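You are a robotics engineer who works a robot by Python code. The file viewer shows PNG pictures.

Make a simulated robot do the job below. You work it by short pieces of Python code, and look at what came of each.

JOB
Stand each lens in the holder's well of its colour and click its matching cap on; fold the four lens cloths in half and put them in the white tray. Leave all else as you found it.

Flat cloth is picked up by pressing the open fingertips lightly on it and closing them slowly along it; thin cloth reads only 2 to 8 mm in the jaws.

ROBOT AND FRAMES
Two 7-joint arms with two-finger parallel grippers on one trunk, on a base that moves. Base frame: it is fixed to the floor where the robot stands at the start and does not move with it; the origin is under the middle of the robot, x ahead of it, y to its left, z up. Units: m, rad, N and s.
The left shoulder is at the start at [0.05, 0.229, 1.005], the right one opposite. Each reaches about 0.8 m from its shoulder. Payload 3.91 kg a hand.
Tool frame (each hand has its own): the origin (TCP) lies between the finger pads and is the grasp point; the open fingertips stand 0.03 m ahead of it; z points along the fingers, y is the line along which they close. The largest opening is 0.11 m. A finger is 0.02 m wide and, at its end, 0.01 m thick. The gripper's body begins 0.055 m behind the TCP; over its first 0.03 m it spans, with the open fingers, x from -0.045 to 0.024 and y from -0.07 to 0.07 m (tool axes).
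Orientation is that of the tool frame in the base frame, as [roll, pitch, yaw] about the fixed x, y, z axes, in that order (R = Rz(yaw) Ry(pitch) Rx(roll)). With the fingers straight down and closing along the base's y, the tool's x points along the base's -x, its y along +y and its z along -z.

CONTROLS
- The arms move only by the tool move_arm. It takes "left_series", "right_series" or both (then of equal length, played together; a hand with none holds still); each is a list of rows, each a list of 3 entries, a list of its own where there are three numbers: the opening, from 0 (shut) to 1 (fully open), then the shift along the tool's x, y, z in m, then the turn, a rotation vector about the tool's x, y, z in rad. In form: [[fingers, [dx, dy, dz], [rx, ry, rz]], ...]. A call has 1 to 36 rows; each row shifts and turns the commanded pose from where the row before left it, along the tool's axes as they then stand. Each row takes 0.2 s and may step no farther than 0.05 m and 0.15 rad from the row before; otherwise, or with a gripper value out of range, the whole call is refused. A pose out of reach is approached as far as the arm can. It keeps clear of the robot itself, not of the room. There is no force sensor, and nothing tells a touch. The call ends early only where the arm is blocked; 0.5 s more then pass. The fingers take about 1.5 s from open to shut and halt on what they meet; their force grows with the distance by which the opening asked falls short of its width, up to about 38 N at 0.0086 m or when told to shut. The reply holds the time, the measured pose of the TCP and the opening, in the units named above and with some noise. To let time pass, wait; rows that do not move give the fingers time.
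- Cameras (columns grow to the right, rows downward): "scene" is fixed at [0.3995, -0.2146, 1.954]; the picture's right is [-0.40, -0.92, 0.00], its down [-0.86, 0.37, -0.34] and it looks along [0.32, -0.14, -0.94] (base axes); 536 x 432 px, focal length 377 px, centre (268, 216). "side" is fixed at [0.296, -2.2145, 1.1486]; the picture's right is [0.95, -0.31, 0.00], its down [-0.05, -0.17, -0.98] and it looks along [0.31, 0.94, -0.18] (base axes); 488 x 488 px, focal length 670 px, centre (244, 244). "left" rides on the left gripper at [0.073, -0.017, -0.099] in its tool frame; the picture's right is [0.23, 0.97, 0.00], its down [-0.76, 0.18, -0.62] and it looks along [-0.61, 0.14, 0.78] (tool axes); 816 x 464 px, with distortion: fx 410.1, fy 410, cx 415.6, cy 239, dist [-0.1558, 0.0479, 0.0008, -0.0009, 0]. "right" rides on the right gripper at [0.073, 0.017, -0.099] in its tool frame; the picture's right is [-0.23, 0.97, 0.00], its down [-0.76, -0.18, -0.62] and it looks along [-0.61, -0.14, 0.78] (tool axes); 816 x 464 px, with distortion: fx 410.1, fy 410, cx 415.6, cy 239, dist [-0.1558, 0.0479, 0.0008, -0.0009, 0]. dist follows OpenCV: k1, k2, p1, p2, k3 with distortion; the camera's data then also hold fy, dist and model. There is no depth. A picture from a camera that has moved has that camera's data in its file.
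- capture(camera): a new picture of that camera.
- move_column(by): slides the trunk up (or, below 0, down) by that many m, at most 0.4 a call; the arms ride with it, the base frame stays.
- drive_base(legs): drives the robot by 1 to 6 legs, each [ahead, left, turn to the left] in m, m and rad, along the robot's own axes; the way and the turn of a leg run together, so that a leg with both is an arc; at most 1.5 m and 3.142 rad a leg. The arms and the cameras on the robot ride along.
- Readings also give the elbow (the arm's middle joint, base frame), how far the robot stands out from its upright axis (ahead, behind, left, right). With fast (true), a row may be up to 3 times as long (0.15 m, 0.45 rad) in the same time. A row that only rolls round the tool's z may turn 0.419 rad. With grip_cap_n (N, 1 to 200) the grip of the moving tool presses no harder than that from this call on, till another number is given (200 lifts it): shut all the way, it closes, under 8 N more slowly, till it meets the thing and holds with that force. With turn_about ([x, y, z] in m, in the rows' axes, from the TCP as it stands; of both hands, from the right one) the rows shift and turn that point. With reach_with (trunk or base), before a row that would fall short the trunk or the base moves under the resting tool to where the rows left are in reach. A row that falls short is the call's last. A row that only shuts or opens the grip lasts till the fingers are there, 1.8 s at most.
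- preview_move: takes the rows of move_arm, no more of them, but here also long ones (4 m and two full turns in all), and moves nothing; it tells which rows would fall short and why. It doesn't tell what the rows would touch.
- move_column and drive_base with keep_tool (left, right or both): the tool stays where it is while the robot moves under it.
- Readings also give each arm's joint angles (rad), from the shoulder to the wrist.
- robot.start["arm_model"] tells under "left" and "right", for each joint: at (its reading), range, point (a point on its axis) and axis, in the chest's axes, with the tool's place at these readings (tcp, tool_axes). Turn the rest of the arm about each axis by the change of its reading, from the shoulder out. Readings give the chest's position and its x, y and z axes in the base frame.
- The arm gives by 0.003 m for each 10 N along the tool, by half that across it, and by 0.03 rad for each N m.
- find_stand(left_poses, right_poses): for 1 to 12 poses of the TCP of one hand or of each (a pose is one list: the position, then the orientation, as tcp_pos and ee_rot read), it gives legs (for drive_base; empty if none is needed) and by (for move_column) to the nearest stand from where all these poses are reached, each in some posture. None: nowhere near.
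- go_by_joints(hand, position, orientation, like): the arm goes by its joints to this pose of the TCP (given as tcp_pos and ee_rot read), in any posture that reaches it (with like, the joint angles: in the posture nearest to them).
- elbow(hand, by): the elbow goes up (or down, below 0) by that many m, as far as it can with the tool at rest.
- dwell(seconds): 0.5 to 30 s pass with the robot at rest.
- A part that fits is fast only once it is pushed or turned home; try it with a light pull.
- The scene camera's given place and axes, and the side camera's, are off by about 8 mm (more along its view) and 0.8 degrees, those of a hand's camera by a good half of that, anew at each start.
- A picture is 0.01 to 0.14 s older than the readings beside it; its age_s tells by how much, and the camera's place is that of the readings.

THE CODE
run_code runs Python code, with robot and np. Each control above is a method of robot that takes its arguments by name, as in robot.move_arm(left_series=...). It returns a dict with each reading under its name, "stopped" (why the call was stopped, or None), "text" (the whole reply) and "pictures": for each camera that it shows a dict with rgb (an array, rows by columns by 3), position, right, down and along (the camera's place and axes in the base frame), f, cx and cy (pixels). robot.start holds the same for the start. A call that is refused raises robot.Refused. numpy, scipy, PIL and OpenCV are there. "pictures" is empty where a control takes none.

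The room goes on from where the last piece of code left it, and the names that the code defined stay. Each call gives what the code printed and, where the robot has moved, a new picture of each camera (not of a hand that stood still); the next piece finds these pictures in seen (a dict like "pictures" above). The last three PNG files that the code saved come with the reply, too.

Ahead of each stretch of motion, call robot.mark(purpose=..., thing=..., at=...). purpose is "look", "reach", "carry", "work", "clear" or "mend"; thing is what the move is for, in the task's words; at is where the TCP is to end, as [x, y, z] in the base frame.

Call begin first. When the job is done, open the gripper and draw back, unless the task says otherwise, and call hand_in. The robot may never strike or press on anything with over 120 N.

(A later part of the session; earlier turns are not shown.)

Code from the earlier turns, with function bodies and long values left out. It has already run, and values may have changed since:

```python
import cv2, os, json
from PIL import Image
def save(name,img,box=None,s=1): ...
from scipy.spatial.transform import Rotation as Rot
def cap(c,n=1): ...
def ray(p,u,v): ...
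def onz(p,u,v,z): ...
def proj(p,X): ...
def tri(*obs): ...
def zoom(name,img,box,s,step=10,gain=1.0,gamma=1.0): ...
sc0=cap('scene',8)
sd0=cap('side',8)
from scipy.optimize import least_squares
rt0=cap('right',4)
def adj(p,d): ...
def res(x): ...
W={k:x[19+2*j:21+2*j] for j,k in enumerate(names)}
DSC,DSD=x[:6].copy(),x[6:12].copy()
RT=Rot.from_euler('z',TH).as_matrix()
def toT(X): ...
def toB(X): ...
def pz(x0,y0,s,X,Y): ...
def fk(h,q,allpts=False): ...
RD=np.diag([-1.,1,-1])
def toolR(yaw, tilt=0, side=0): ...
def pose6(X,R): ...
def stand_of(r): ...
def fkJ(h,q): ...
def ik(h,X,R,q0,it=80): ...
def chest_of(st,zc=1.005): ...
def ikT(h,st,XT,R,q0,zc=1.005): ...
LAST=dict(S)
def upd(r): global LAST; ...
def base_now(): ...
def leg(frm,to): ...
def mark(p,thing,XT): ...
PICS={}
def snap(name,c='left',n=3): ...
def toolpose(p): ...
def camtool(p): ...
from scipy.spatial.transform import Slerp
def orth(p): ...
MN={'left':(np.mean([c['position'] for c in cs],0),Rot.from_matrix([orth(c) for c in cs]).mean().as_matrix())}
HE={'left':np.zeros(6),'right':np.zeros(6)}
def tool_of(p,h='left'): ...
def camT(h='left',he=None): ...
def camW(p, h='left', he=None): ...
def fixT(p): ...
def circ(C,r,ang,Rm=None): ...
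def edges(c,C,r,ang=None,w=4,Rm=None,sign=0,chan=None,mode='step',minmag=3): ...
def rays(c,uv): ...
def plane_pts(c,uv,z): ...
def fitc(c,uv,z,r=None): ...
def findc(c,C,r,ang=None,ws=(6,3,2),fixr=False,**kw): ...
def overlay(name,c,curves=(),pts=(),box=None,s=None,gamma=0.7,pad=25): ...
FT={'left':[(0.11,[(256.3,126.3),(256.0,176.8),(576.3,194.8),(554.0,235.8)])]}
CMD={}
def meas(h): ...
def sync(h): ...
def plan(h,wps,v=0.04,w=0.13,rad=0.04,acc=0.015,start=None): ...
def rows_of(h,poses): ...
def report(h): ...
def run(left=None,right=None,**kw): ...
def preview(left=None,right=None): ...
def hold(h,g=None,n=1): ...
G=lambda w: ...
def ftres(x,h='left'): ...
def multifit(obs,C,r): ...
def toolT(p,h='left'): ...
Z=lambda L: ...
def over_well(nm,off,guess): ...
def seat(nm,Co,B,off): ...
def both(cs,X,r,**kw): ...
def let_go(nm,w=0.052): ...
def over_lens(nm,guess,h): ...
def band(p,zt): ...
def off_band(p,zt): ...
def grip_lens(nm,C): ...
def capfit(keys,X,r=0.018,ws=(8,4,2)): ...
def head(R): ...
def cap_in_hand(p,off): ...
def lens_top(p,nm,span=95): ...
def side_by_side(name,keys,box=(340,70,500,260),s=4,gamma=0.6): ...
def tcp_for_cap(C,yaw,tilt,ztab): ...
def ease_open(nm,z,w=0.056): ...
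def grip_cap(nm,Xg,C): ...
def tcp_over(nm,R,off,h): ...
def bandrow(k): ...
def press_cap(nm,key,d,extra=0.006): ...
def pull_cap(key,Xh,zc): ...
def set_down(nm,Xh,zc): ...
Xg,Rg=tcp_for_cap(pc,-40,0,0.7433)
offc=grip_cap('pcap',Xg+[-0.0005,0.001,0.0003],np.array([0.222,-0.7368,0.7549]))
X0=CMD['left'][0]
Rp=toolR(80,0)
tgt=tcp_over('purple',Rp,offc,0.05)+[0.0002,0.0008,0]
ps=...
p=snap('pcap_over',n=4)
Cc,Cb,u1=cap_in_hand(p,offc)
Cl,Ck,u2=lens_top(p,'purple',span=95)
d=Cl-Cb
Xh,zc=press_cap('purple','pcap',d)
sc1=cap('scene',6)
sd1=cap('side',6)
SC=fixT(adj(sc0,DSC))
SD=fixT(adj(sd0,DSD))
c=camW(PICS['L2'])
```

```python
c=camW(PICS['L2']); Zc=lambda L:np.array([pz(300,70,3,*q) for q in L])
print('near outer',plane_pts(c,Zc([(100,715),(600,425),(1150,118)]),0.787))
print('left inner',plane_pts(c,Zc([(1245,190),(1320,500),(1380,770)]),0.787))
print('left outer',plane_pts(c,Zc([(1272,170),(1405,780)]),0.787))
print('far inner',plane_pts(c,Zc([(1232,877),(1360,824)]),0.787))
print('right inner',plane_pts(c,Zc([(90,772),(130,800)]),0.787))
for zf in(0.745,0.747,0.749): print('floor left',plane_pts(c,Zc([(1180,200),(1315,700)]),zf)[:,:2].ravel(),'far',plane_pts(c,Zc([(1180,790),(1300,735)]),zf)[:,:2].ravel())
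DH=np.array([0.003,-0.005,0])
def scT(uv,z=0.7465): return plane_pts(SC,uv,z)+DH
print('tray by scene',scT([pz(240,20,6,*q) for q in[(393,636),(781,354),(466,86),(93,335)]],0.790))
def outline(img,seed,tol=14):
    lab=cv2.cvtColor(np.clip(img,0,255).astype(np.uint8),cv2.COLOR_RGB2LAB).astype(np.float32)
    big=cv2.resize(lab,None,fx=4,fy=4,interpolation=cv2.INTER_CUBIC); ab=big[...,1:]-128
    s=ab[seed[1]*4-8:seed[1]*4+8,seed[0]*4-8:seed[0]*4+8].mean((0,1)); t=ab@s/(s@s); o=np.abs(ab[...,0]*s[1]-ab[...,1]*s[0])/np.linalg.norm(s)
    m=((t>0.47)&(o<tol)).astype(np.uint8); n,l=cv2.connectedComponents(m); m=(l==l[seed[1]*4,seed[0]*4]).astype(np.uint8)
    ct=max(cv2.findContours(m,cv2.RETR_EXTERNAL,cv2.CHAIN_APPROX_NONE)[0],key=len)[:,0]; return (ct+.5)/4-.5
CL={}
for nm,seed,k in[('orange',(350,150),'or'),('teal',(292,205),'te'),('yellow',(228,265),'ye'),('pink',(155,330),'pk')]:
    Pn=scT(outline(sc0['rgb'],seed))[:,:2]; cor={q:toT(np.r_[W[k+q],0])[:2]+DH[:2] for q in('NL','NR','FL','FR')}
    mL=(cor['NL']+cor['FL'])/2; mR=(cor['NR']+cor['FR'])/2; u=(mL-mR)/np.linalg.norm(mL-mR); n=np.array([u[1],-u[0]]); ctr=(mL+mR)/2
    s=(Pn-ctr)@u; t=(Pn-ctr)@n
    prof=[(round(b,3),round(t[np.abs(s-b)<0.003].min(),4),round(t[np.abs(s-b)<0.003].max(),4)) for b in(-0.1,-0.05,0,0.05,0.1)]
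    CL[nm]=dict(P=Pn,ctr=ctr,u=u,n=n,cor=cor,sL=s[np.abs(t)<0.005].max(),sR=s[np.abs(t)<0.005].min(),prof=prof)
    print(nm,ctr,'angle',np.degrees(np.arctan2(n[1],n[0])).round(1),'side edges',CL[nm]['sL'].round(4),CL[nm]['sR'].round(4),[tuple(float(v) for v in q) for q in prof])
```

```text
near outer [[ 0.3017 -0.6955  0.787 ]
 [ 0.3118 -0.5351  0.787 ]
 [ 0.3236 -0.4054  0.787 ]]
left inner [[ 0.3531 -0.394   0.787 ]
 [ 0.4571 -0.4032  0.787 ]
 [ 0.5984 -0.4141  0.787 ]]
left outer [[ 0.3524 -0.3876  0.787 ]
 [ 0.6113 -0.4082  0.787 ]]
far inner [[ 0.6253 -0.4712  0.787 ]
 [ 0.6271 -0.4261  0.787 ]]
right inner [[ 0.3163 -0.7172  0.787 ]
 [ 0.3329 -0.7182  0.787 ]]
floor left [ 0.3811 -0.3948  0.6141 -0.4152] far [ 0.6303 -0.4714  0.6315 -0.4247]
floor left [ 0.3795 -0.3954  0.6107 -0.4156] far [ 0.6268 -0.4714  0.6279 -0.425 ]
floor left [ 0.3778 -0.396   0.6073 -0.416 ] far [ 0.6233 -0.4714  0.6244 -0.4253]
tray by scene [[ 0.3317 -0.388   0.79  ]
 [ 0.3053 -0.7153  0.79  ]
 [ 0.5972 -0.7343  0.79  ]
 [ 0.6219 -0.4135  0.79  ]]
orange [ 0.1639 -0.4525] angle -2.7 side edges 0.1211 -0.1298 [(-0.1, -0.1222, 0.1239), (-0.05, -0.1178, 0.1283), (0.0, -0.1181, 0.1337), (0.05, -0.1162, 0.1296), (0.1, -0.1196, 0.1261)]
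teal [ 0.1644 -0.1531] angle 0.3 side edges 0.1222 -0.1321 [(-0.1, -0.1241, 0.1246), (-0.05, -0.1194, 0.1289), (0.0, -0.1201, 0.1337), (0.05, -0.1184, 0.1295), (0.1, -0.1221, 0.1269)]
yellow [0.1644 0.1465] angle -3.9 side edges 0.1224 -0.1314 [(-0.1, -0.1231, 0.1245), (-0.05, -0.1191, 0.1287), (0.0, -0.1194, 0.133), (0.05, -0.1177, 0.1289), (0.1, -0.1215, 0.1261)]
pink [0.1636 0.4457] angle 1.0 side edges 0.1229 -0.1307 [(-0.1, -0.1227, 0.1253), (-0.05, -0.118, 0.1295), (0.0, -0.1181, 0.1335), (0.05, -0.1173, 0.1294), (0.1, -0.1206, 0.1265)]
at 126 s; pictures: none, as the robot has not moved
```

```python
TC=np.array([0.467,-0.5665]); TY=-4.4; ZF=0.7475
def dirs(deg): a=np.radians(deg); return np.array([np.cos(a),np.sin(a),0]),np.array([-np.sin(a),np.cos(a),0])
def clothR(ang,tilt=0):
    # fingers close along the heading 'ang'; camera to the left; fingertips lean forward by tilt
    return RT@Rot.from_euler('z',np.radians(ang)).as_matrix()@Rot.from_euler('y',-np.radians(tilt)).as_matrix()@Rot.from_euler('z',-np.pi/2).as_matrix()@RD
HS=0.104
def pair(mid,ang,tilt=0,hs=None):
    # mid: point halfway between the two fingertips (table frame)
    hs=hs or HS; f,l=dirs(ang); R=clothR(ang,tilt); zt=RT.T@R[:,2]
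    return {'left':(np.array(mid)+l*hs-0.03*zt,R),'right':(np.array(mid)-l*hs-0.03*zt,R)}
def traypt(s,z,t=0): f,l=dirs(TY); return np.r_[TC,z]+f*s+l*t
ST=(-0.15,-0.47,-4.4)
seq=[('pre',pair([0.165,-0.457,0.82],-2.7)),('pinch',pair([0.165,-0.457,0.743],-2.7)),('lift',pair([0.2,-0.47,0.92],-2.7,5)),('far top',pair(traypt(0.15,0.88),TY,38)),('far mid',pair(traypt(0.09,0.82),TY,32)),('far end',pair(traypt(0.03,0.755),TY,22)),
     ('near top',pair(traypt(0.02,0.87),TY,25)),('near end',pair(traypt(-0.11,0.755),TY,10))]
for h,q in(('left',[1.0,1.2,-0.9,2.1,1.6,-1.6,0.0]),('right',[1.0,1.2,-0.9,2.1,-1.6,1.6,-0.2])):
    for nm,pp in seq:
        q,e,el=ikT(h,ST,*pp[h],q); print(h,nm,round(e,4),q.round(2),el.round(2))
def p6(pp,h): return pose6(toB(pp[h][0]),pp[h][1])
r=robot.find_stand(left_poses=[p6(pp,'left') for n,pp in seq],right_poses=[p6(pp,'right') for n,pp in seq]); print(r['text'])
if r['legs'] is not None:
    x,y,hh=base_now(); hh=np.radians(hh)
    for a,l,t in r['legs']: x+=a*np.cos(hh)-l*np.sin(hh); y+=a*np.sin(hh)+l*np.cos(hh); hh+=t
    print(x,y,np.degrees(hh))
```

```text
left pre 0.0 [ 1.79  0.81 -1.66  2.33  1.73 -1.52 -0.03] [ 0.16 -0.05  1.05]
left pinch 0.0 [ 1.55  0.8  -1.72  2.33  1.45 -1.47 -0.01] [ 0.16 -0.05  1.  ]
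left lift 0.0 [ 2.07  0.74 -1.62  2.16  1.95 -1.6  -0.13] [ 0.15 -0.07  1.12]
left far top 0.0997 [ 1.66 -0.34 -1.33  0.05  1.18 -0.99 -1.29] [ 0.19 -0.39  1.04]
left far mid 1.3992 [ 2.95 -0.05 -0.42  0.05  1.97 -1.99 -2.98] [-0.04 -0.27  1.31]
left far end 1.2845 [ 2.95 -0.38 -0.64  0.05  1.72 -1.99 -2.98] [-0.05 -0.37  1.29]
left near top 1.0962 [ 2.95 -0.38 -0.85  0.05  1.48 -1.92 -2.98] [-0.05 -0.38  1.28]
left near end 1.2128 [ 2.95 -0.38 -0.85  0.05  1.44 -1.62 -2.98] [-0.05 -0.38  1.28]
right pre 0.0 [ 1.85  0.52 -1.72  2.2  -1.38  1.43  0.05] [ 0.14 -0.86  1.08]
right pinch 0.0 [ 1.64  0.5  -1.79  2.19 -1.63  1.38  0.09] [ 0.15 -0.86  1.02]
right lift 0.0 [ 2.11  0.55 -1.68  2.06 -1.17  1.51 -0.12] [ 0.11 -0.87  1.14]
right far top 0.0 [ 1.67  0.17 -1.62  0.61 -1.79  1.03 -1.06] [ 0.19 -0.76  1.03]
right far mid 0.0 [ 1.61  0.36 -1.65  1.02 -1.87  1.1  -0.82] [ 0.17 -0.82  1.02]
right far end 0.0 [ 1.53  0.44 -1.66  1.19 -1.84  1.19 -0.75] [ 0.16 -0.84  0.99]
right near top 0.0 [ 1.75  0.49 -1.66  1.3  -1.74  1.31 -0.72] [ 0.15 -0.85  1.05]
right near end 0.0 [ 1.59  0.65 -1.7   1.7  -1.73  1.37 -0.5 ] [ 0.13 -0.89  1.01]
legs: None
by: None
at 126 s; pictures: scene, side
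```

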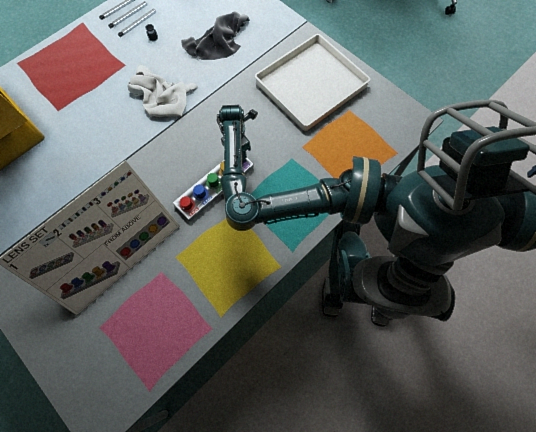

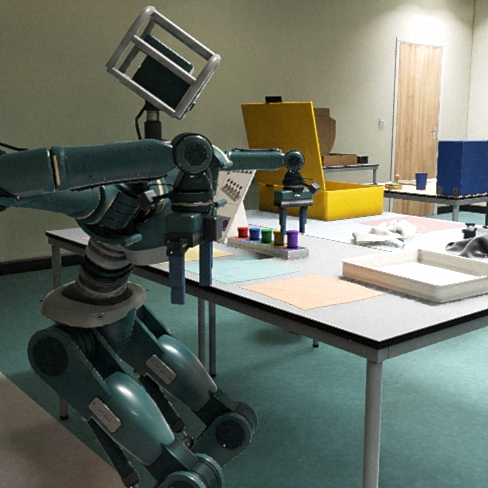

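```python
ST=(-0.148,-0.47,-7)
seq=[('pre',pair([0.165,-0.457,0.82],-2.7)),('pinch',pair([0.165,-0.457,0.743],-2.7)),('lift',pair([0.2,-0.47,0.92],-2.7,5)),('far top',pair(traypt(0.14,0.87),TY,46)),('far mid',pair(traypt(0.09,0.82),TY,36)),('far end',pair(traypt(0.03,0.755),TY,24)),
     ('near top',pair(traypt(0.02,0.87),TY,25)),('near end',pair(traypt(-0.11,0.755),TY,10))]
for h,q in(('left',[1.0,1.2,-0.9,2.1,1.6,-1.6,0.0]),('right',[1.0,1.2,-0.9,2.1,-1.6,1.6,-0.2])):
    for nm,pp in seq:
        q,e,el=ikT(h,ST,*pp[h],q); print(h,nm,round(e,4),q.round(2),el.round(2))
def ask(sq):
    r=robot.find_stand(left_poses=[p6(pp,'left') for n,pp in sq],right_poses=[p6(pp,'right') for n,pp in sq])
    if r['legs'] is None: return None
    x,y,hh=base_now(); hh=np.radians(hh)
    for a,l,t in r['legs']: x+=a*np.cos(hh)-l*np.sin(hh); y+=a*np.sin(hh)+l*np.cos(hh); hh+=t
    return np.round([x,y,np.degrees(hh),r['by']],3)
print(ask(seq)); print(ask(seq[:3])); print(ask(seq[3:6])); print(ask(seq[5:6])); print(ask(seq[6:]))
```

```text
left pre 0.0 [ 1.78  0.87 -1.65  2.38  1.73 -1.53  0.01] [ 0.17 -0.05  1.05]
left pinch 0.0 [ 1.53  0.86 -1.71  2.37  1.44 -1.47  0.02] [ 0.17 -0.05  0.99]
left lift 0.0 [ 2.08  0.8  -1.62  2.2   1.96 -1.61 -0.09] [ 0.16 -0.07  1.12]
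left far top 0.0 [ 1.54  0.17 -1.42  0.88  0.87 -1.09 -0.7 ] [ 0.24 -0.25  1.  ]
left far mid 0.0 [ 1.46  0.23 -1.38  1.05  0.91 -1.25 -0.67] [ 0.24 -0.23  0.97]
left far end 0.0 [ 1.4   0.28 -1.44  1.16  1.05 -1.33 -0.62] [ 0.23 -0.22  0.96]
left near top 0.0 [ 1.67  0.31 -1.52  1.23  1.27 -1.43 -0.59] [ 0.24 -0.21  1.04]
left near end 0.0 [ 1.54  0.45 -1.64  1.63  1.38 -1.43 -0.32] [ 0.23 -0.17  1.  ]
right pre 0.0 [ 1.85  0.46 -1.72  2.16 -1.37  1.42  0.02] [ 0.13 -0.86  1.08]
right pinch 0.0 [ 1.65  0.45 -1.8   2.16 -1.62  1.37  0.06] [ 0.14 -0.85  1.02]
right lift 0.0 [ 2.11  0.5  -1.68  2.03 -1.16  1.5  -0.15] [ 0.1  -0.86  1.15]
right far top 0.0 [ 1.65  0.25 -1.69  0.88 -1.97  0.9  -0.79] [ 0.17 -0.8   1.03]
right far mid 0.0 [ 1.61  0.33 -1.67  1.05 -1.94  1.04 -0.76] [ 0.16 -0.82  1.01]
right far end 0.0 [ 1.53  0.38 -1.67  1.18 -1.87  1.16 -0.74] [ 0.15 -0.84  0.99]
right near top 0.0 [ 1.75  0.42 -1.66  1.25 -1.73  1.3  -0.75] [ 0.15 -0.84  1.05]
right near end 0.0 [ 1.59  0.58 -1.71  1.66 -1.71  1.36 -0.52] [ 0.12 -0.89  1.01]
None
[ -0.214  -0.295 -25.002   0.   ]
None
None
None
at 126 s; pictures: scene, side
```

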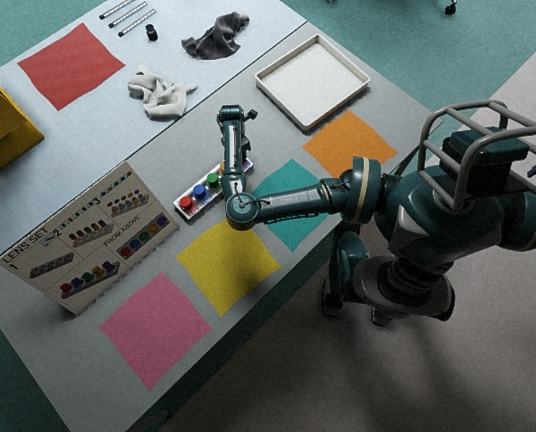

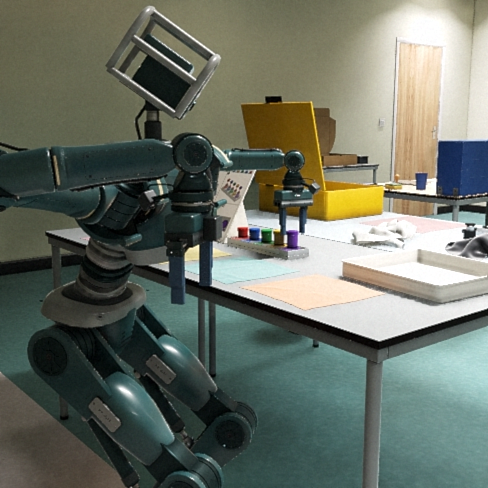

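```python
for lab,mid,tilt in [('near end',traypt(-0.11,0.755),10),('near top',traypt(0.02,0.87),25),('near top +b',traypt(0.02,0.87,0.3),25),('far end +b',traypt(0.03,0.755,0.3),24),('far top +b',traypt(0.14,0.87,0.3),46),('s-0.05',traypt(-0.05,0.80),25),('s-0.02',traypt(-0.02,0.80),25),('s0.0',traypt(0.0,0.80),25),('s0.02 35',traypt(0.02,0.80),35),('s0.06 45',traypt(0.06,0.85),45),('s0.1 55',traypt(0.1,0.85),55),
    ('far end +b.1',traypt(0.03,0.78,0.1),24),('far end +b.2',traypt(0.03,0.78,0.2),24)]:
    print(lab,ask([(0,pair(mid,TY,tilt))]))
```

```text
near end [ -0.189  -0.461 -25.002   0.   ]
near top None
near top +b [-0.152 -0.252  4.964  0.   ]
far end +b [-0.152 -0.252  4.964  0.   ]
far top +b None
s-0.05 [ -0.189  -0.461 -25.002   0.   ]
s-0.02 [-0.189 -0.461  4.964  0.   ]
s0.0 None
s0.02 35 [-0.189 -0.461  4.964  0.   ]
s0.06 45 [  0.364  -0.99  -70.036   0.   ]
s0.1 55 [  0.364  -0.99  -70.036   0.   ]
far end +b.1 None
far end +b.2 None
at 126 s; pictures: scene, side
```

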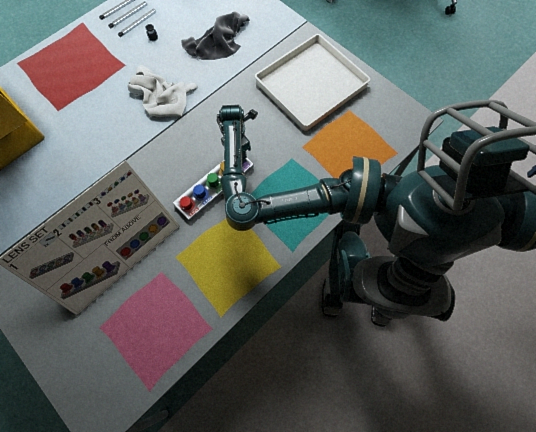

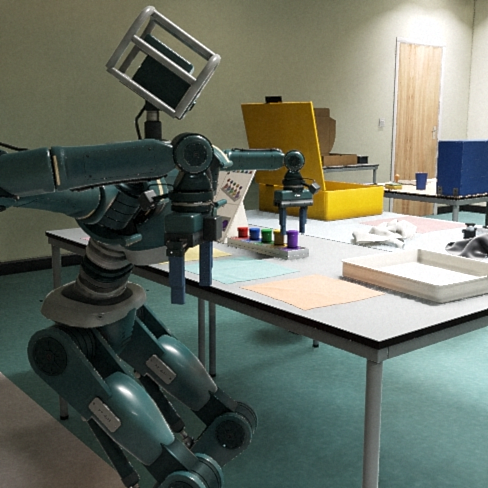

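```python
def inrobot(c,st):
    R=Rot.from_euler('z',np.radians(st[2])).as_matrix(); q=dict(c); q['position']=R.T@(c['position']+DH-[st[0],st[1],0])
    for k in('right','down','along'): q[k]=R.T@c[k]
    return q
sA=inrobot(SD,(-0.3643,0.0981,-55.3)); sB=inrobot(SD,(-0.2139,-0.295,-55.02))
K,e=tri((sA,*pz(0,100,3,293,884)),(sB,*pz(0,230,3,688,613))); print('left knee inner hub',K,e)
o,dd=ray(sA,*pz(0,100,3,97,1042)); print('right knee outer hub',o+dd*(K[2]-o[2])/dd[2])
s0=inrobot(SC,(-0.4504,0.5971,-20.36))
print('knee from above',plane_pts(s0,[pz(0,340,3,793,245),pz(0,340,3,863,217),pz(0,340,3,885,265)],K[2]+0.02))
sC=inrobot(SC,(-0.2139,-0.295,-55.02))
print('feet',plane_pts(sC,[pz(300,180,6,*q) for q in[(140,810),(230,820),(150,590),(435,850),(520,875)]],0.02))
H,e=tri((sB,*pz(0,230,3,300,260)),(sB,*pz(0,230,3,301,260))) if 0 else (None,None)
print('left shin outer',plane_pts(sC,[pz(300,180,6,*q) for q in[(215,290),(180,520)]],0.4))
zoom('a.png',sd1['rgb'],(60,150,260,330),5,gamma=0.6,step=20)
```

```text
left knee inner hub [0.1836 0.0782 0.4207] [0.0036, 0.0036]
right knee outer hub [ 0.187  -0.2229  0.4207]
knee from above [[ 0.2225 -0.1107  0.4407]
 [ 0.216  -0.1993  0.4407]
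 [ 0.1596 -0.2018  0.4407]]
feet [[-0.1616  0.1503  0.02  ]
 [-0.1555  0.076   0.02  ]
 [ 0.0224  0.1675  0.02  ]
 [-0.1476 -0.0931  0.02  ]
 [-0.1543 -0.1635  0.02  ]]
left shin outer [[ 0.164   0.1912  0.4   ]
 [-0.0089  0.1935  0.4   ]]
at 126 s; pictures: a.png
```

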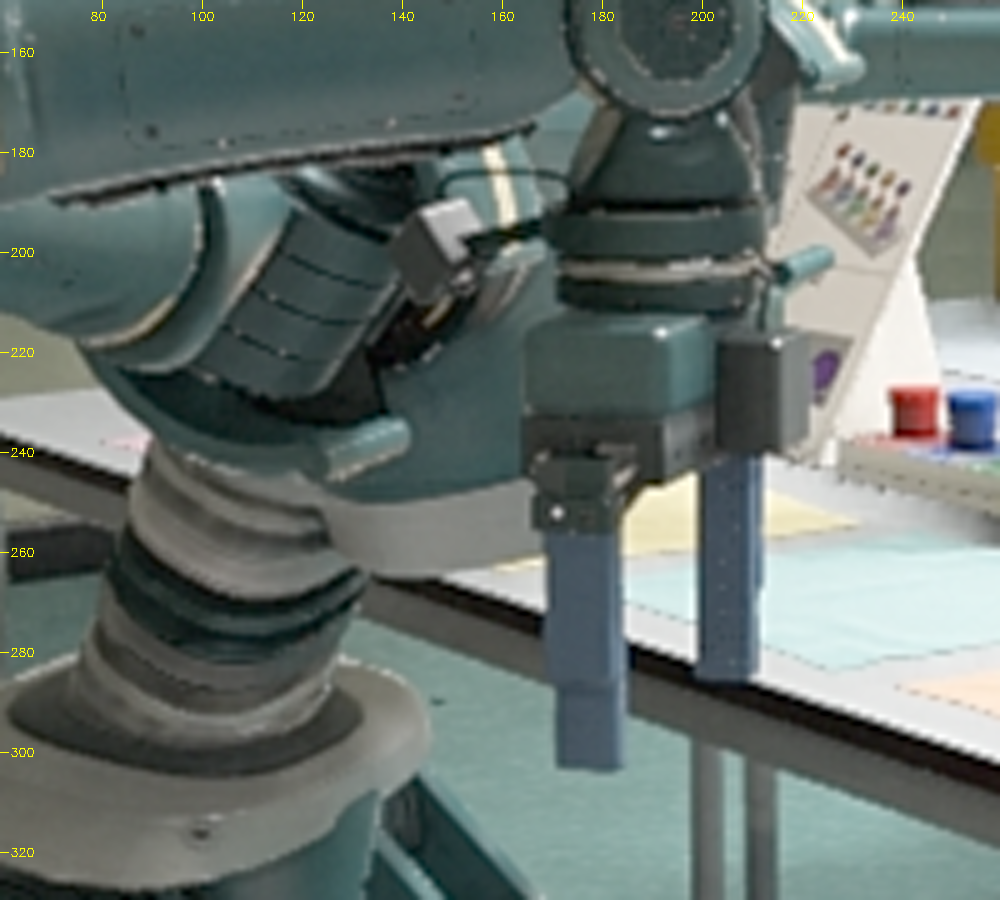

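```python
ST=np.array([-0.148,-0.465,-7.0])
def moved(XR,frm,to):
    # the pose that rides with the robot from stand frm to stand to
    X,R=XR[:2]; Rz=Rot.from_euler('z',np.radians(to[2]-frm[2])).as_matrix()
    return np.r_[to[:2],0]+Rz@(X-np.r_[frm[:2],0]),RT@Rz@RT.T@R
def cloth_mid(nm):
    c=CL[nm]; m=c['ctr']+c['u']*(c['sL']+c['sR'])/2+c['n']*0.002
    return m,np.degrees(np.arctan2(c['n'][1],c['n'][0]))
def plan2(wl,wr,**kw):
    a=plan('left',wl,**kw); b=plan('right',wr,**kw); n=max(len(a),len(b))
    def res(ps,h):
        if len(ps)==n: return ps
        K=[tuple(CMD[h])]+ps; t=np.linspace(0,len(ps),n+1)[1:]; S_=Slerp(range(len(K)),Rot.from_matrix([k[1] for k in K]))
        return [(np.array([np.interp(u,range(len(K)),[k[0][j] for k in K]) for j in range(3)]),S_(u).as_matrix(),float(np.interp(u,range(len(K)),[k[2] for k in K]))) for u in t]
    return res(a,'left'),res(b,'right')
sync('right')
m,ang=cloth_mid('orange'); pp=pair([*m,0.825],ang); st=base_now()
L=moved(pp['left'],ST,st); Rr=moved(pp['right'],ST,st); print(L[0],Rr[0])
X1=CMD['left'][0]
wl=[(X1+[0,0,0.045],None,None),([0.35,-0.30,0.885],toolR(5),G(0.045)),([0.21,-0.45,0.87],toolR(-75),None),(L[0],L[1],G(0.04))]
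wr=[(Rr[0],Rr[1],G(0.04))]
a,b=plan2(wl,wr,v=0.048,w=0.145,rad=0.06)
preview(a,b)
```

```text
[ 0.0826 -0.4574  0.855 ] [-0.0784 -0.5891  0.855 ]
31 rows; every row is in reach
at 126 s; pictures: scene, side
```

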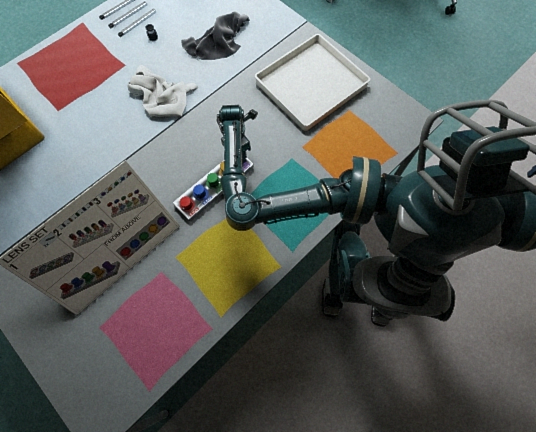

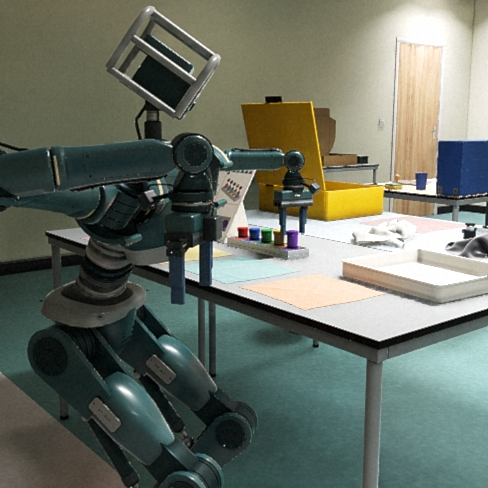

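```python
mark('reach','orange cloth',[*(m+CL['orange']['u']*HS),0.773])
r=run(a,b,grip_cap_n=200)
assert not r['stopped']
def drive(to):
    frm=base_now(); l=leg(frm,to); r=upd(robot.drive_base(legs=[l])); print('drive',np.round(l,3),r['stopped'],'->',base_now())
    for h in('left','right'): sync(h); report(h)
    return r
r=drive(ST)
```

```text
left at [ 0.0816 -0.4581  0.8551] err mm [-0.9 -0.6  0.1] rot [ 0.    -0.003  0.003] grip 0.0402 q [ 1.44  0.81 -1.26  2.38  1.66 -1.78  0.07] chest z 1.0036 t 132.7
right at [-0.0779 -0.5887  0.8545] err mm [ 0.5  0.4 -0.5] rot [-0.002  0.001  0.001] grip 0.04 q [ 1.52  0.47 -1.37  2.18 -1.51  1.74  0.07] chest z 1.0036 t 132.7
drive [ 0.148 -0.115  0.838] None -> [-0.1466 -0.4682 -7.584 ]
left at [ 0.171  -0.3587  0.8551] err mm [0. 0. 0.] rot [-0. -0.  0.] grip 0.0402 q [ 1.44  0.82 -1.26  2.38  1.66 -1.78  0.07] chest z 1.0035 t 135.3
right at [ 0.1598 -0.5651  0.8546] err mm [0. 0. 0.] rot [ 0. -0. -0.] grip 0.04 q [ 1.52  0.47 -1.37  2.18 -1.51  1.74  0.06] chest z 1.0035 t 135.3
at 135 s; pictures: scene, right, left, side
```

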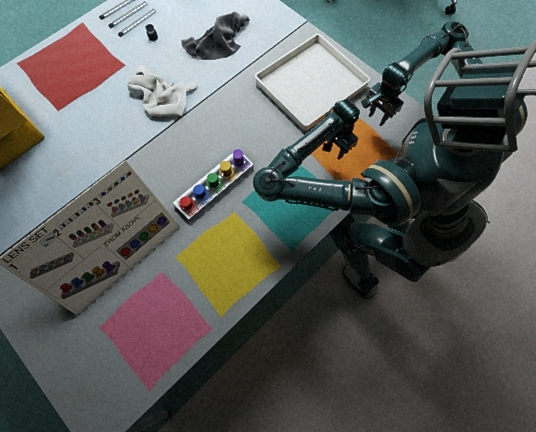

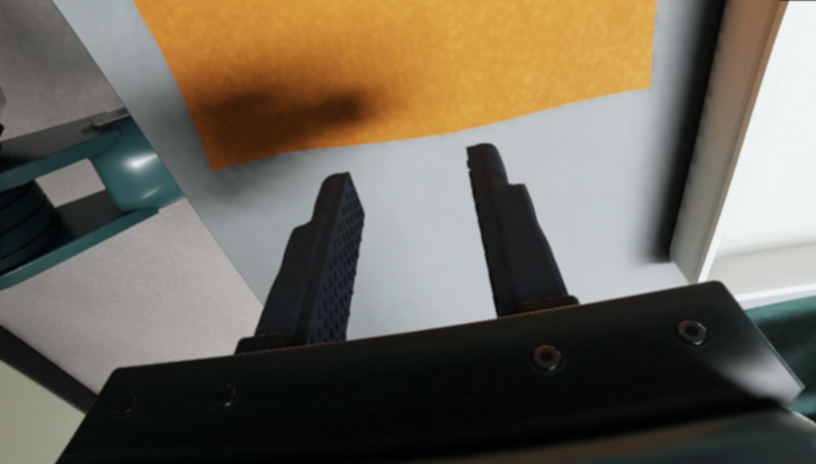

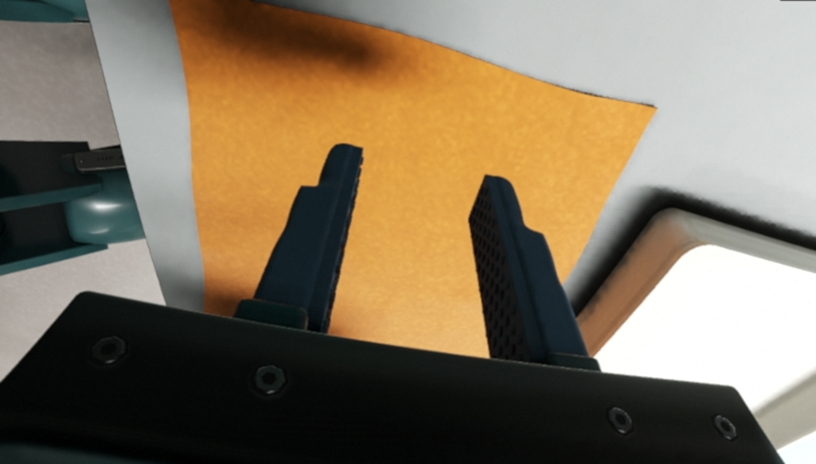

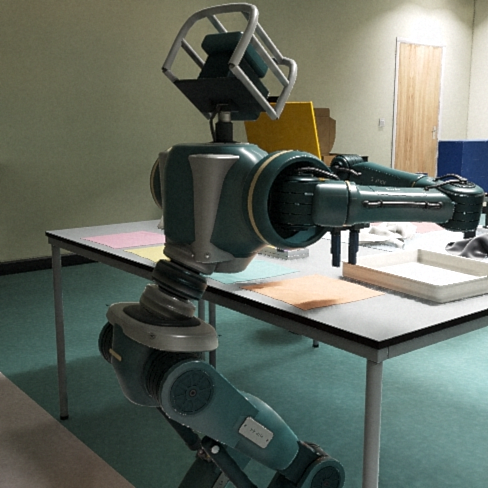

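```python
pl=snap('or_preL','left',3); pr=snap('or_preR','right',3)
zoom('t1.png',rt0['rgb'],(220,170,300,260),7,gamma=0.6); zoom('t2.png',rt0['rgb'],(545,105,625,195),7,gamma=0.6)
Image.fromarray(np.hstack([np.array(Image.open(f)) for f in('t1.png','t2.png')])).save('a.png')
zoom('t1.png',pr['rgb'],(310,155,390,245),7,gamma=0.6); zoom('t2.png',pr['rgb'],(445,125,525,215),7,gamma=0.6)
Image.fromarray(np.hstack([np.array(Image.open(f)) for f in('t1.png','t2.png')])).save('b.png'); os.remove('t1.png'); os.remove('t2.png')
c=camtool(pr); print(c['position'],MN['right'][0], Rot.from_matrix(orth(c)@MN['right'][1].T).as_rotvec())
c=camtool(pl); print(c['position'],MN['left'][0], Rot.from_matrix(orth(c)@MN['left'][1].T).as_rotvec())
```

```text
[ 0.0734  0.0175 -0.0972] [ 0.0725  0.0175 -0.0971] [-0.0018 -0.0026 -0.0006]
[ 0.0734 -0.0168 -0.0988] [ 0.0735 -0.0168 -0.0986] [ 0.     -0.0012 -0.0005]
at 135 s; pictures: a.png, b.png
```

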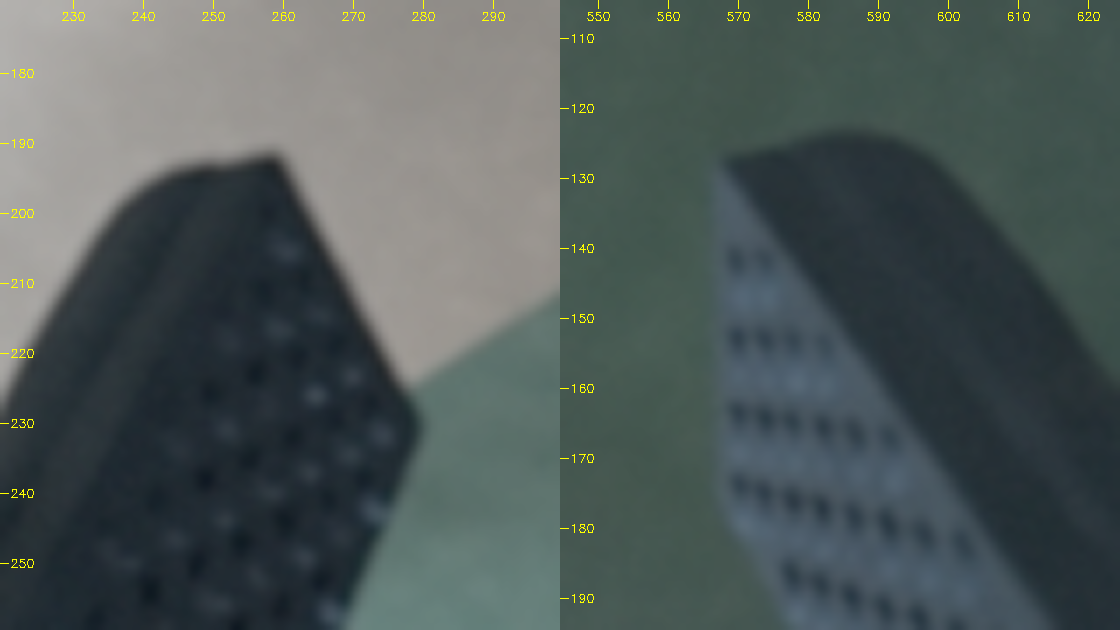

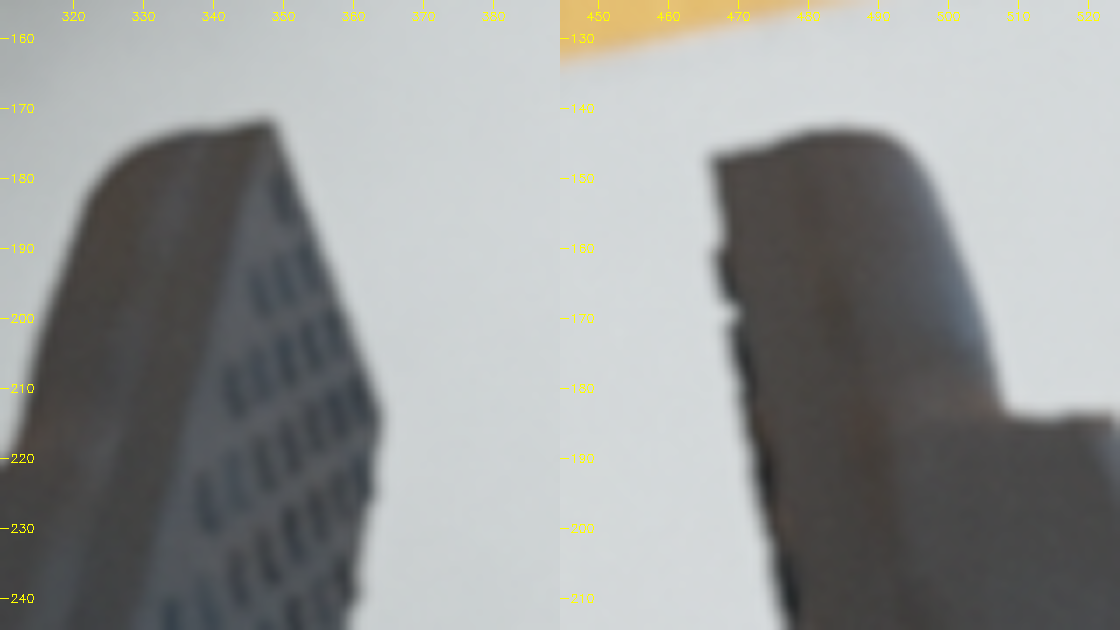

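```python
FT['right']=[(0.11,[pz(220,170,7,279,151),pz(220,170,7,425,425),pz(545,105,7,717-560,157),pz(545,105,7,722-560,512)]),(0.04,[pz(310,155,7,274,117),pz(310,155,7,382,420),pz(445,125,7,708-560,155),(np.nan,np.nan)])]
so=least_squares(lambda x:np.r_[ftres(x,'right'),(x[6]-0.0014)/0.0002],np.zeros(7)); print(so.x,so.fun[7:].round(1)); HE['right']=so.x[:6].copy()
from scipy.spatial import cKDTree
def cloth_edge_px(img,seed,others=True):
    im=np.clip(img,0,255).astype(np.uint8); lab=cv2.cvtColor(cv2.GaussianBlur(im,(0,0),0.8),cv2.COLOR_RGB2LAB).astype(np.float32); ab=lab[...,1:]-128
    s=ab[seed[1]-4:seed[1]+4,seed[0]-4:seed[0]+4].mean((0,1)); t=ab@s/(s@s); o=np.abs(ab[...,0]*s[1]-ab[...,1]*s[0])/np.linalg.norm(s)
    mk=((t>0.42)&(o<0.4*np.linalg.norm(s))).astype(np.uint8); n,l=cv2.connectedComponents(mk); mk=(l==l[seed[1],seed[0]]).astype(np.uint8)
    ct=max(cv2.findContours(mk,cv2.RETR_EXTERNAL,cv2.CHAIN_APPROX_NONE)[0],key=len)[:,0]
    dark=cv2.dilate((lab[...,0]<75).astype(np.uint8),np.ones((11,11)))
    ok=(ct[:,0]>3)&(ct[:,0]<812)&(ct[:,1]>3)&(dark[ct[:,1],ct[:,0]]==0)
    return ct[ok].astype(float)
def match(nm,p,h,z0=0.744):
    c=camW(p,h); X=toolT(p,h)[0]; m,_=cloth_mid(nm); seed=proj(c,np.r_[0.75*X[:2]+0.25*m+[0.04,0],z0]).astype(int); seed[1]=max(seed[1],10)
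    uv=cloth_edge_px(p['rgb'],seed); Pn=CL[nm]['P']; tr=cKDTree(Pn)
    def f(x): return tr.query(plane_pts(c,uv,x[2])[:,:2]-x[:2])[0]*1000
    so=least_squares(lambda x:np.r_[f(x),(x[2]-z0)/0.002],[0,0,z0],loss='soft_l1',f_scale=1.0,diff_step=None,x_scale=0.001)
    print(h,nm,'shift, cloth z',so.x,'median mm',np.median(f(so.x)).round(2),len(uv)); return so.x,c,uv
xl,c1_,u1=match('orange',pl,'left'); xr,c2_,u2=match('orange',pr,'right')
P3=lambda nm,x:np.c_[CL[nm]['P'][::6]+x[:2],np.full(len(CL[nm]['P'][::6]),x[2])]
overlay('a.png',c1_,[P3('orange',xl)],[u1[::8]],box=(0,0,816,464),s=1); overlay('b.png',c2_,[P3('orange',xr)],[u2[::8]],box=(0,0,816,464),s=1)
print('right corners',plane_pts(c2_,[(214,170),(651,87)],0.744),CL['orange']['cor'])
```

```text
[ 0.0019  0.0007 -0.0012 -0.0022 -0.0028 -0.0049  0.0012] [ 0.3 -1.9  1.9  2.2  0.2  0.9  0.  -0.6 -2.2 -1.2 -0.1  1.3  0.1 -0.5  0.   0.  -0.8]
left orange shift, cloth z [-0.0001  0.004   0.746 ] median mm 0.57 749
right orange shift, cloth z [ 0.0023 -0.0024  0.7458] median mm 0.68 518
right corners [[ 0.0351 -0.5691  0.744 ]
 [ 0.2858 -0.5873  0.744 ]] {'NL': array([ 0.0438, -0.3214]), 'NR': array([ 0.0338, -0.5689]), 'FL': array([ 0.2956, -0.3371]), 'FR': array([ 0.2825, -0.5827])}
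at 135 s; pictures: a.png, b.png
```

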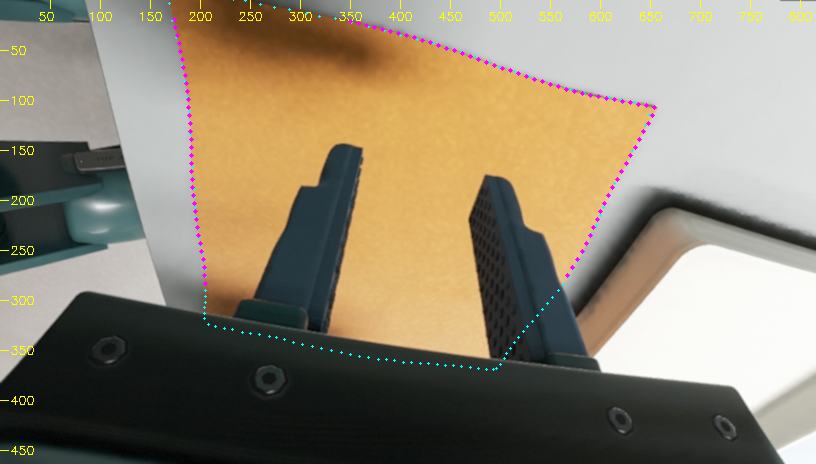

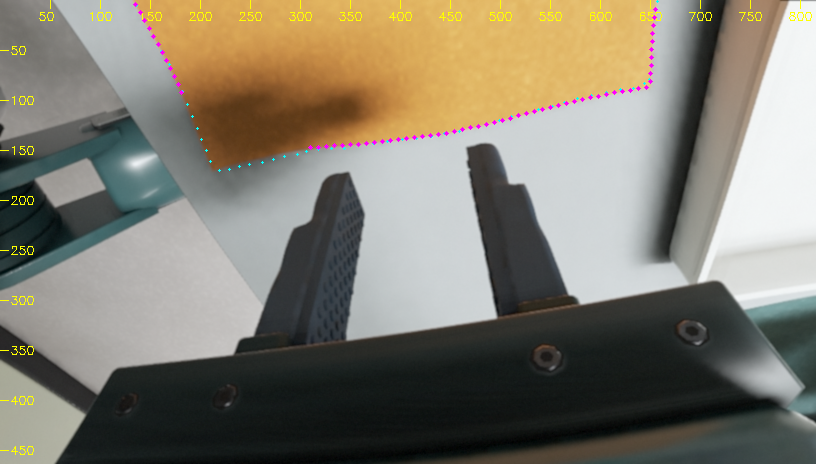

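```python
SH={'left':np.r_[xl[:2],0],'right':np.r_[xr[:2],0]}
def pairS(mid,ang,tilt=0,hs=None):
    pp=pair(mid,ang,tilt,hs); return {h:(pp[h][0]+SH[h],pp[h][1]) for h in pp}
m,ang=cloth_mid('orange'); pp=pairS([*m,0.7435],ang); pu=pairS([*m,0.752],ang)
a,b=plan2([(*pu['left'],None)],[(*pu['right'],None)],v=0.03,acc=0.012)
for f in(0.6,1.0):
    a.append((pu['left'][0]*(1-f)+pp['left'][0]*f,pp['left'][1],G(0.04))); b.append((pu['right'][0]*(1-f)+pp['right'][0]*f,pp['right'][1],G(0.04)))
preview(a,b); r=run(a,b)
```

```text
7 rows; every row is in reach
left at [ 0.1707 -0.3492  0.7736] err mm [ 0.1 -0.1  0.1] rot [-0.    -0.001 -0.004] grip 0.0402 q [ 1.25  0.88 -1.41  2.4   1.37 -1.66  0.  ] chest z 1.0035 t 136.9
right at [ 0.1632 -0.563   0.7732] err mm [ 0.   0.2 -0.3] rot [-0.005  0.002  0.003] grip 0.04 q [ 1.37  0.48 -1.52  2.16 -1.74  1.64  0.02] chest z 1.0035 t 136.9
at 137 s; pictures: scene, right, left, side
```

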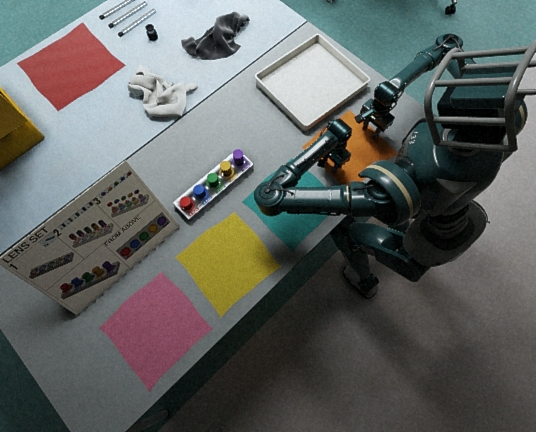

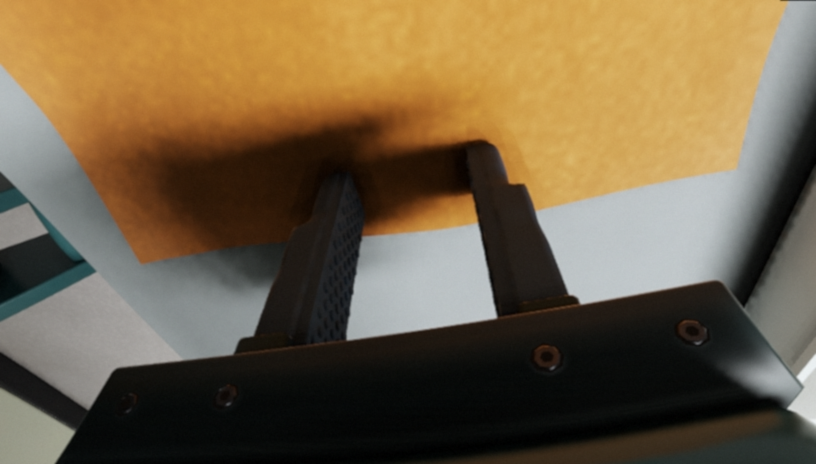

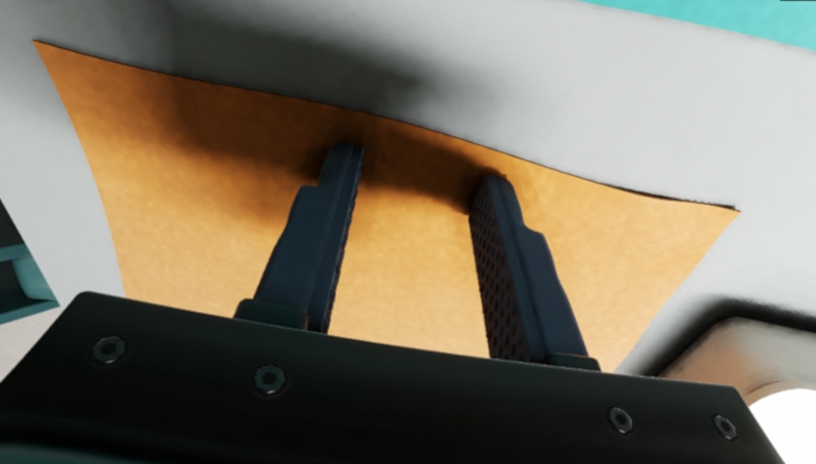

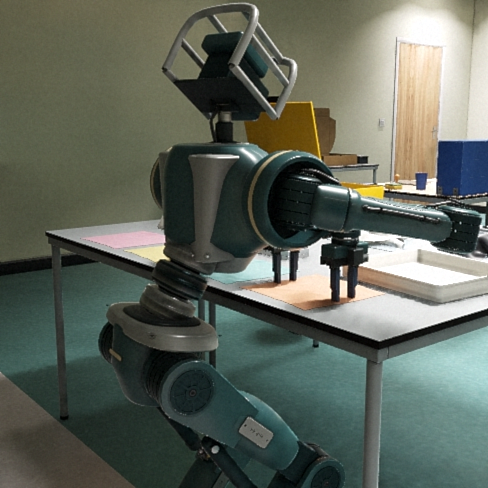

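```python
def dz2(dl,dr,g=None):
    return [[(CMD[h][0]+[0,0,d],CMD[h][1],CMD[h][2] if g is None else g)] for h,d in(('left',dl),('right',dr))]
r=run(*dz2(-0.0025,-0.0025))
for h in('left','right'): p=snap('or_touch'+h,h,2); print(h,toolT(p,h)[0][2]-CMD[h][0][2])
```

```text
left at [ 0.1705 -0.3493  0.7731] err mm [-0.  -0.2  2.1] rot [-0.    -0.002 -0.004] grip 0.0401 q [ 1.25  0.88 -1.41  2.4   1.37 -1.66  0.  ] chest z 1.0037 t 137.3
right at [ 0.1631 -0.563   0.7727] err mm [-0.   0.2  1.7] rot [-0.005  0.001  0.003] grip 0.04 q [ 1.37  0.48 -1.52  2.16 -1.74  1.64  0.02] chest z 1.0037 t 137.3
left 0.0020363391101266837
right 0.002016898019007063
at 137 s; pictures: scene, side
```

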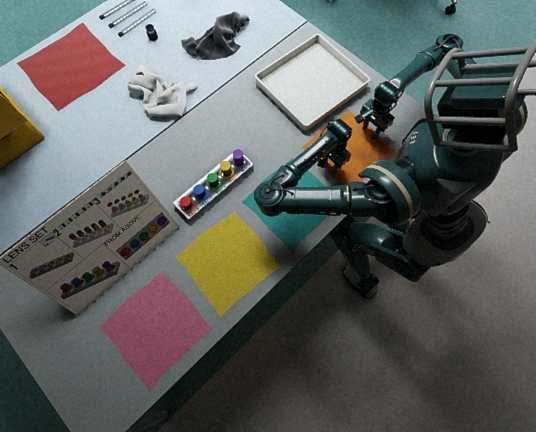

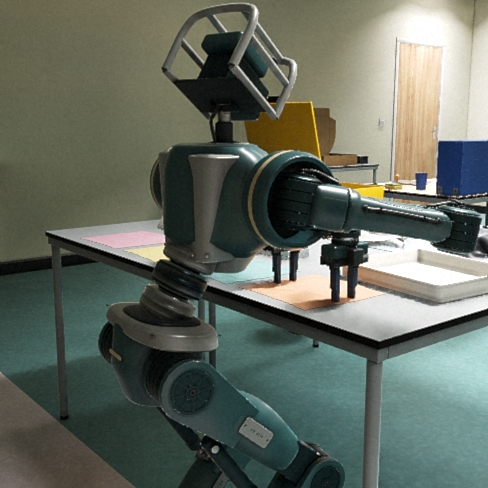

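```python
def close_slow():
    ws=[0.035,0.03,0.025,0.02,0.015,0.01,0.005,0.0]
    return run(*[[(CMD[h][0],CMD[h][1],G(w)) for w in ws] for h in('left','right')])
mark('work','orange cloth',CMD['left'][0])
r=close_slow()
```

```text
left at [ 0.171  -0.3497  0.7732] err mm [ 0.5 -0.6  2.2] rot [-0.002 -0.005 -0.003] grip 0.0023 q [ 1.25  0.88 -1.41  2.4   1.37 -1.66  0.  ] chest z 1.0036 t 140.3
right at [ 0.1626 -0.5632  0.7727] err mm [-0.6 -0.   1.7] rot [ 0.002 -0.001  0.003] grip 0.0024 q [ 1.37  0.48 -1.52  2.17 -1.74  1.63  0.02] chest z 1.0036 t 140.3
at 140 s; pictures: scene, right, left, side
```

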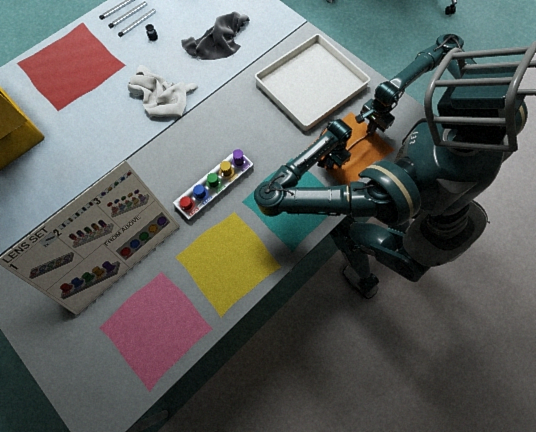

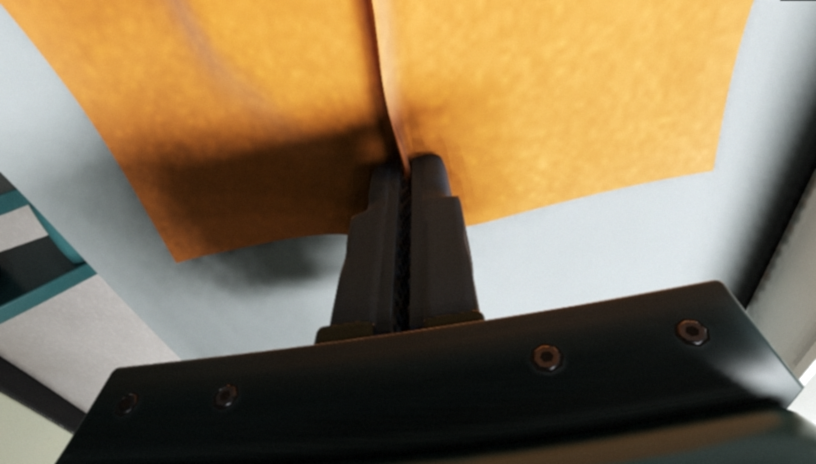

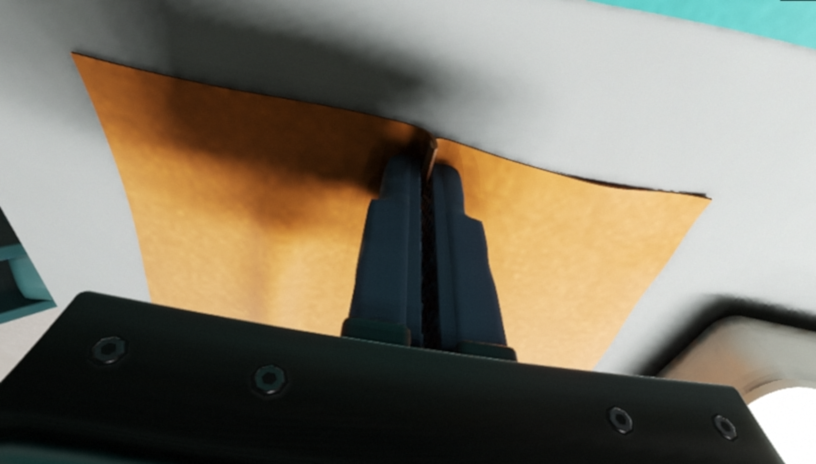

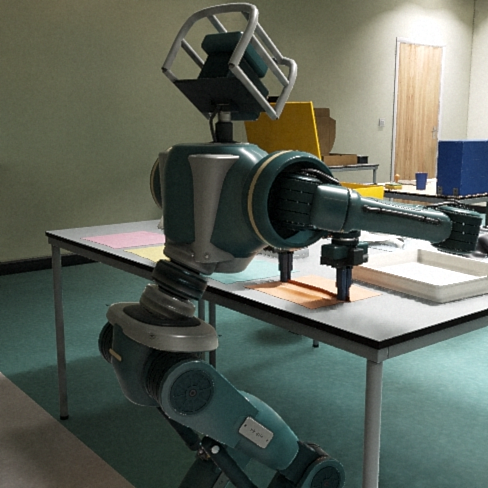

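```python
def pairpath(keys,v=0.03,acc=0.01,rad=0.04,w=0.1,start=None):
    # keys: list of (mid, ang, tilt); first entry is the present pair pose. Both hands follow one rigid path.
    fake=lambda k:(np.array(k[0],float),clothR(k[1],k[2]),0.0)
    ps=plan('left',[fake(k) for k in keys[1:]],v=v,acc=acc,rad=rad,w=w,start=fake(keys[0]))
    out={'left':[],'right':[]}
    for X,R,g in ps:
        l=RT.T@R[:,0]; zt=RT.T@R[:,2]
        out['left'].append((X+l*HS-0.03*zt+SH['left'],R,0.0)); out['right'].append((X-l*HS-0.03*zt+SH['right'],R,0.0))
    return out['left'],out['right']
K0=([*m,0.741],ang,0); K1=([m[0]+0.005,m[1],0.86],ang,0); K2=([m[0]+0.04,m[1]-0.015,0.915],ang-0.3,6)
a,b=pairpath([K0,K1,K2]); preview(a,b); r=run(a,b)
q=cap('side',3); zoom('a.png',q['rgb'],(240,180,440,330),6,gamma=0.8,step=20)
```

```text
9 rows; every row is in reach
left at [ 0.208  -0.3647  0.9451] err mm [ 0.1 -0.7  0.3] rot [ 0.002 -0.002 -0.   ] grip 0.0023 q [ 1.81  0.79 -1.34  2.22  1.85 -1.78 -0.02] chest z 1.0047 t 142.6
right at [ 0.1993 -0.5782  0.9455] err mm [-0.2 -0.2  0.7] rot [-0.    -0.003 -0.   ] grip 0.0024 q [ 1.79  0.5  -1.35  2.05 -1.35  1.76 -0.07] chest z 1.0047 t 142.6
at 143 s; pictures: scene, right, left, side, a.png
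```

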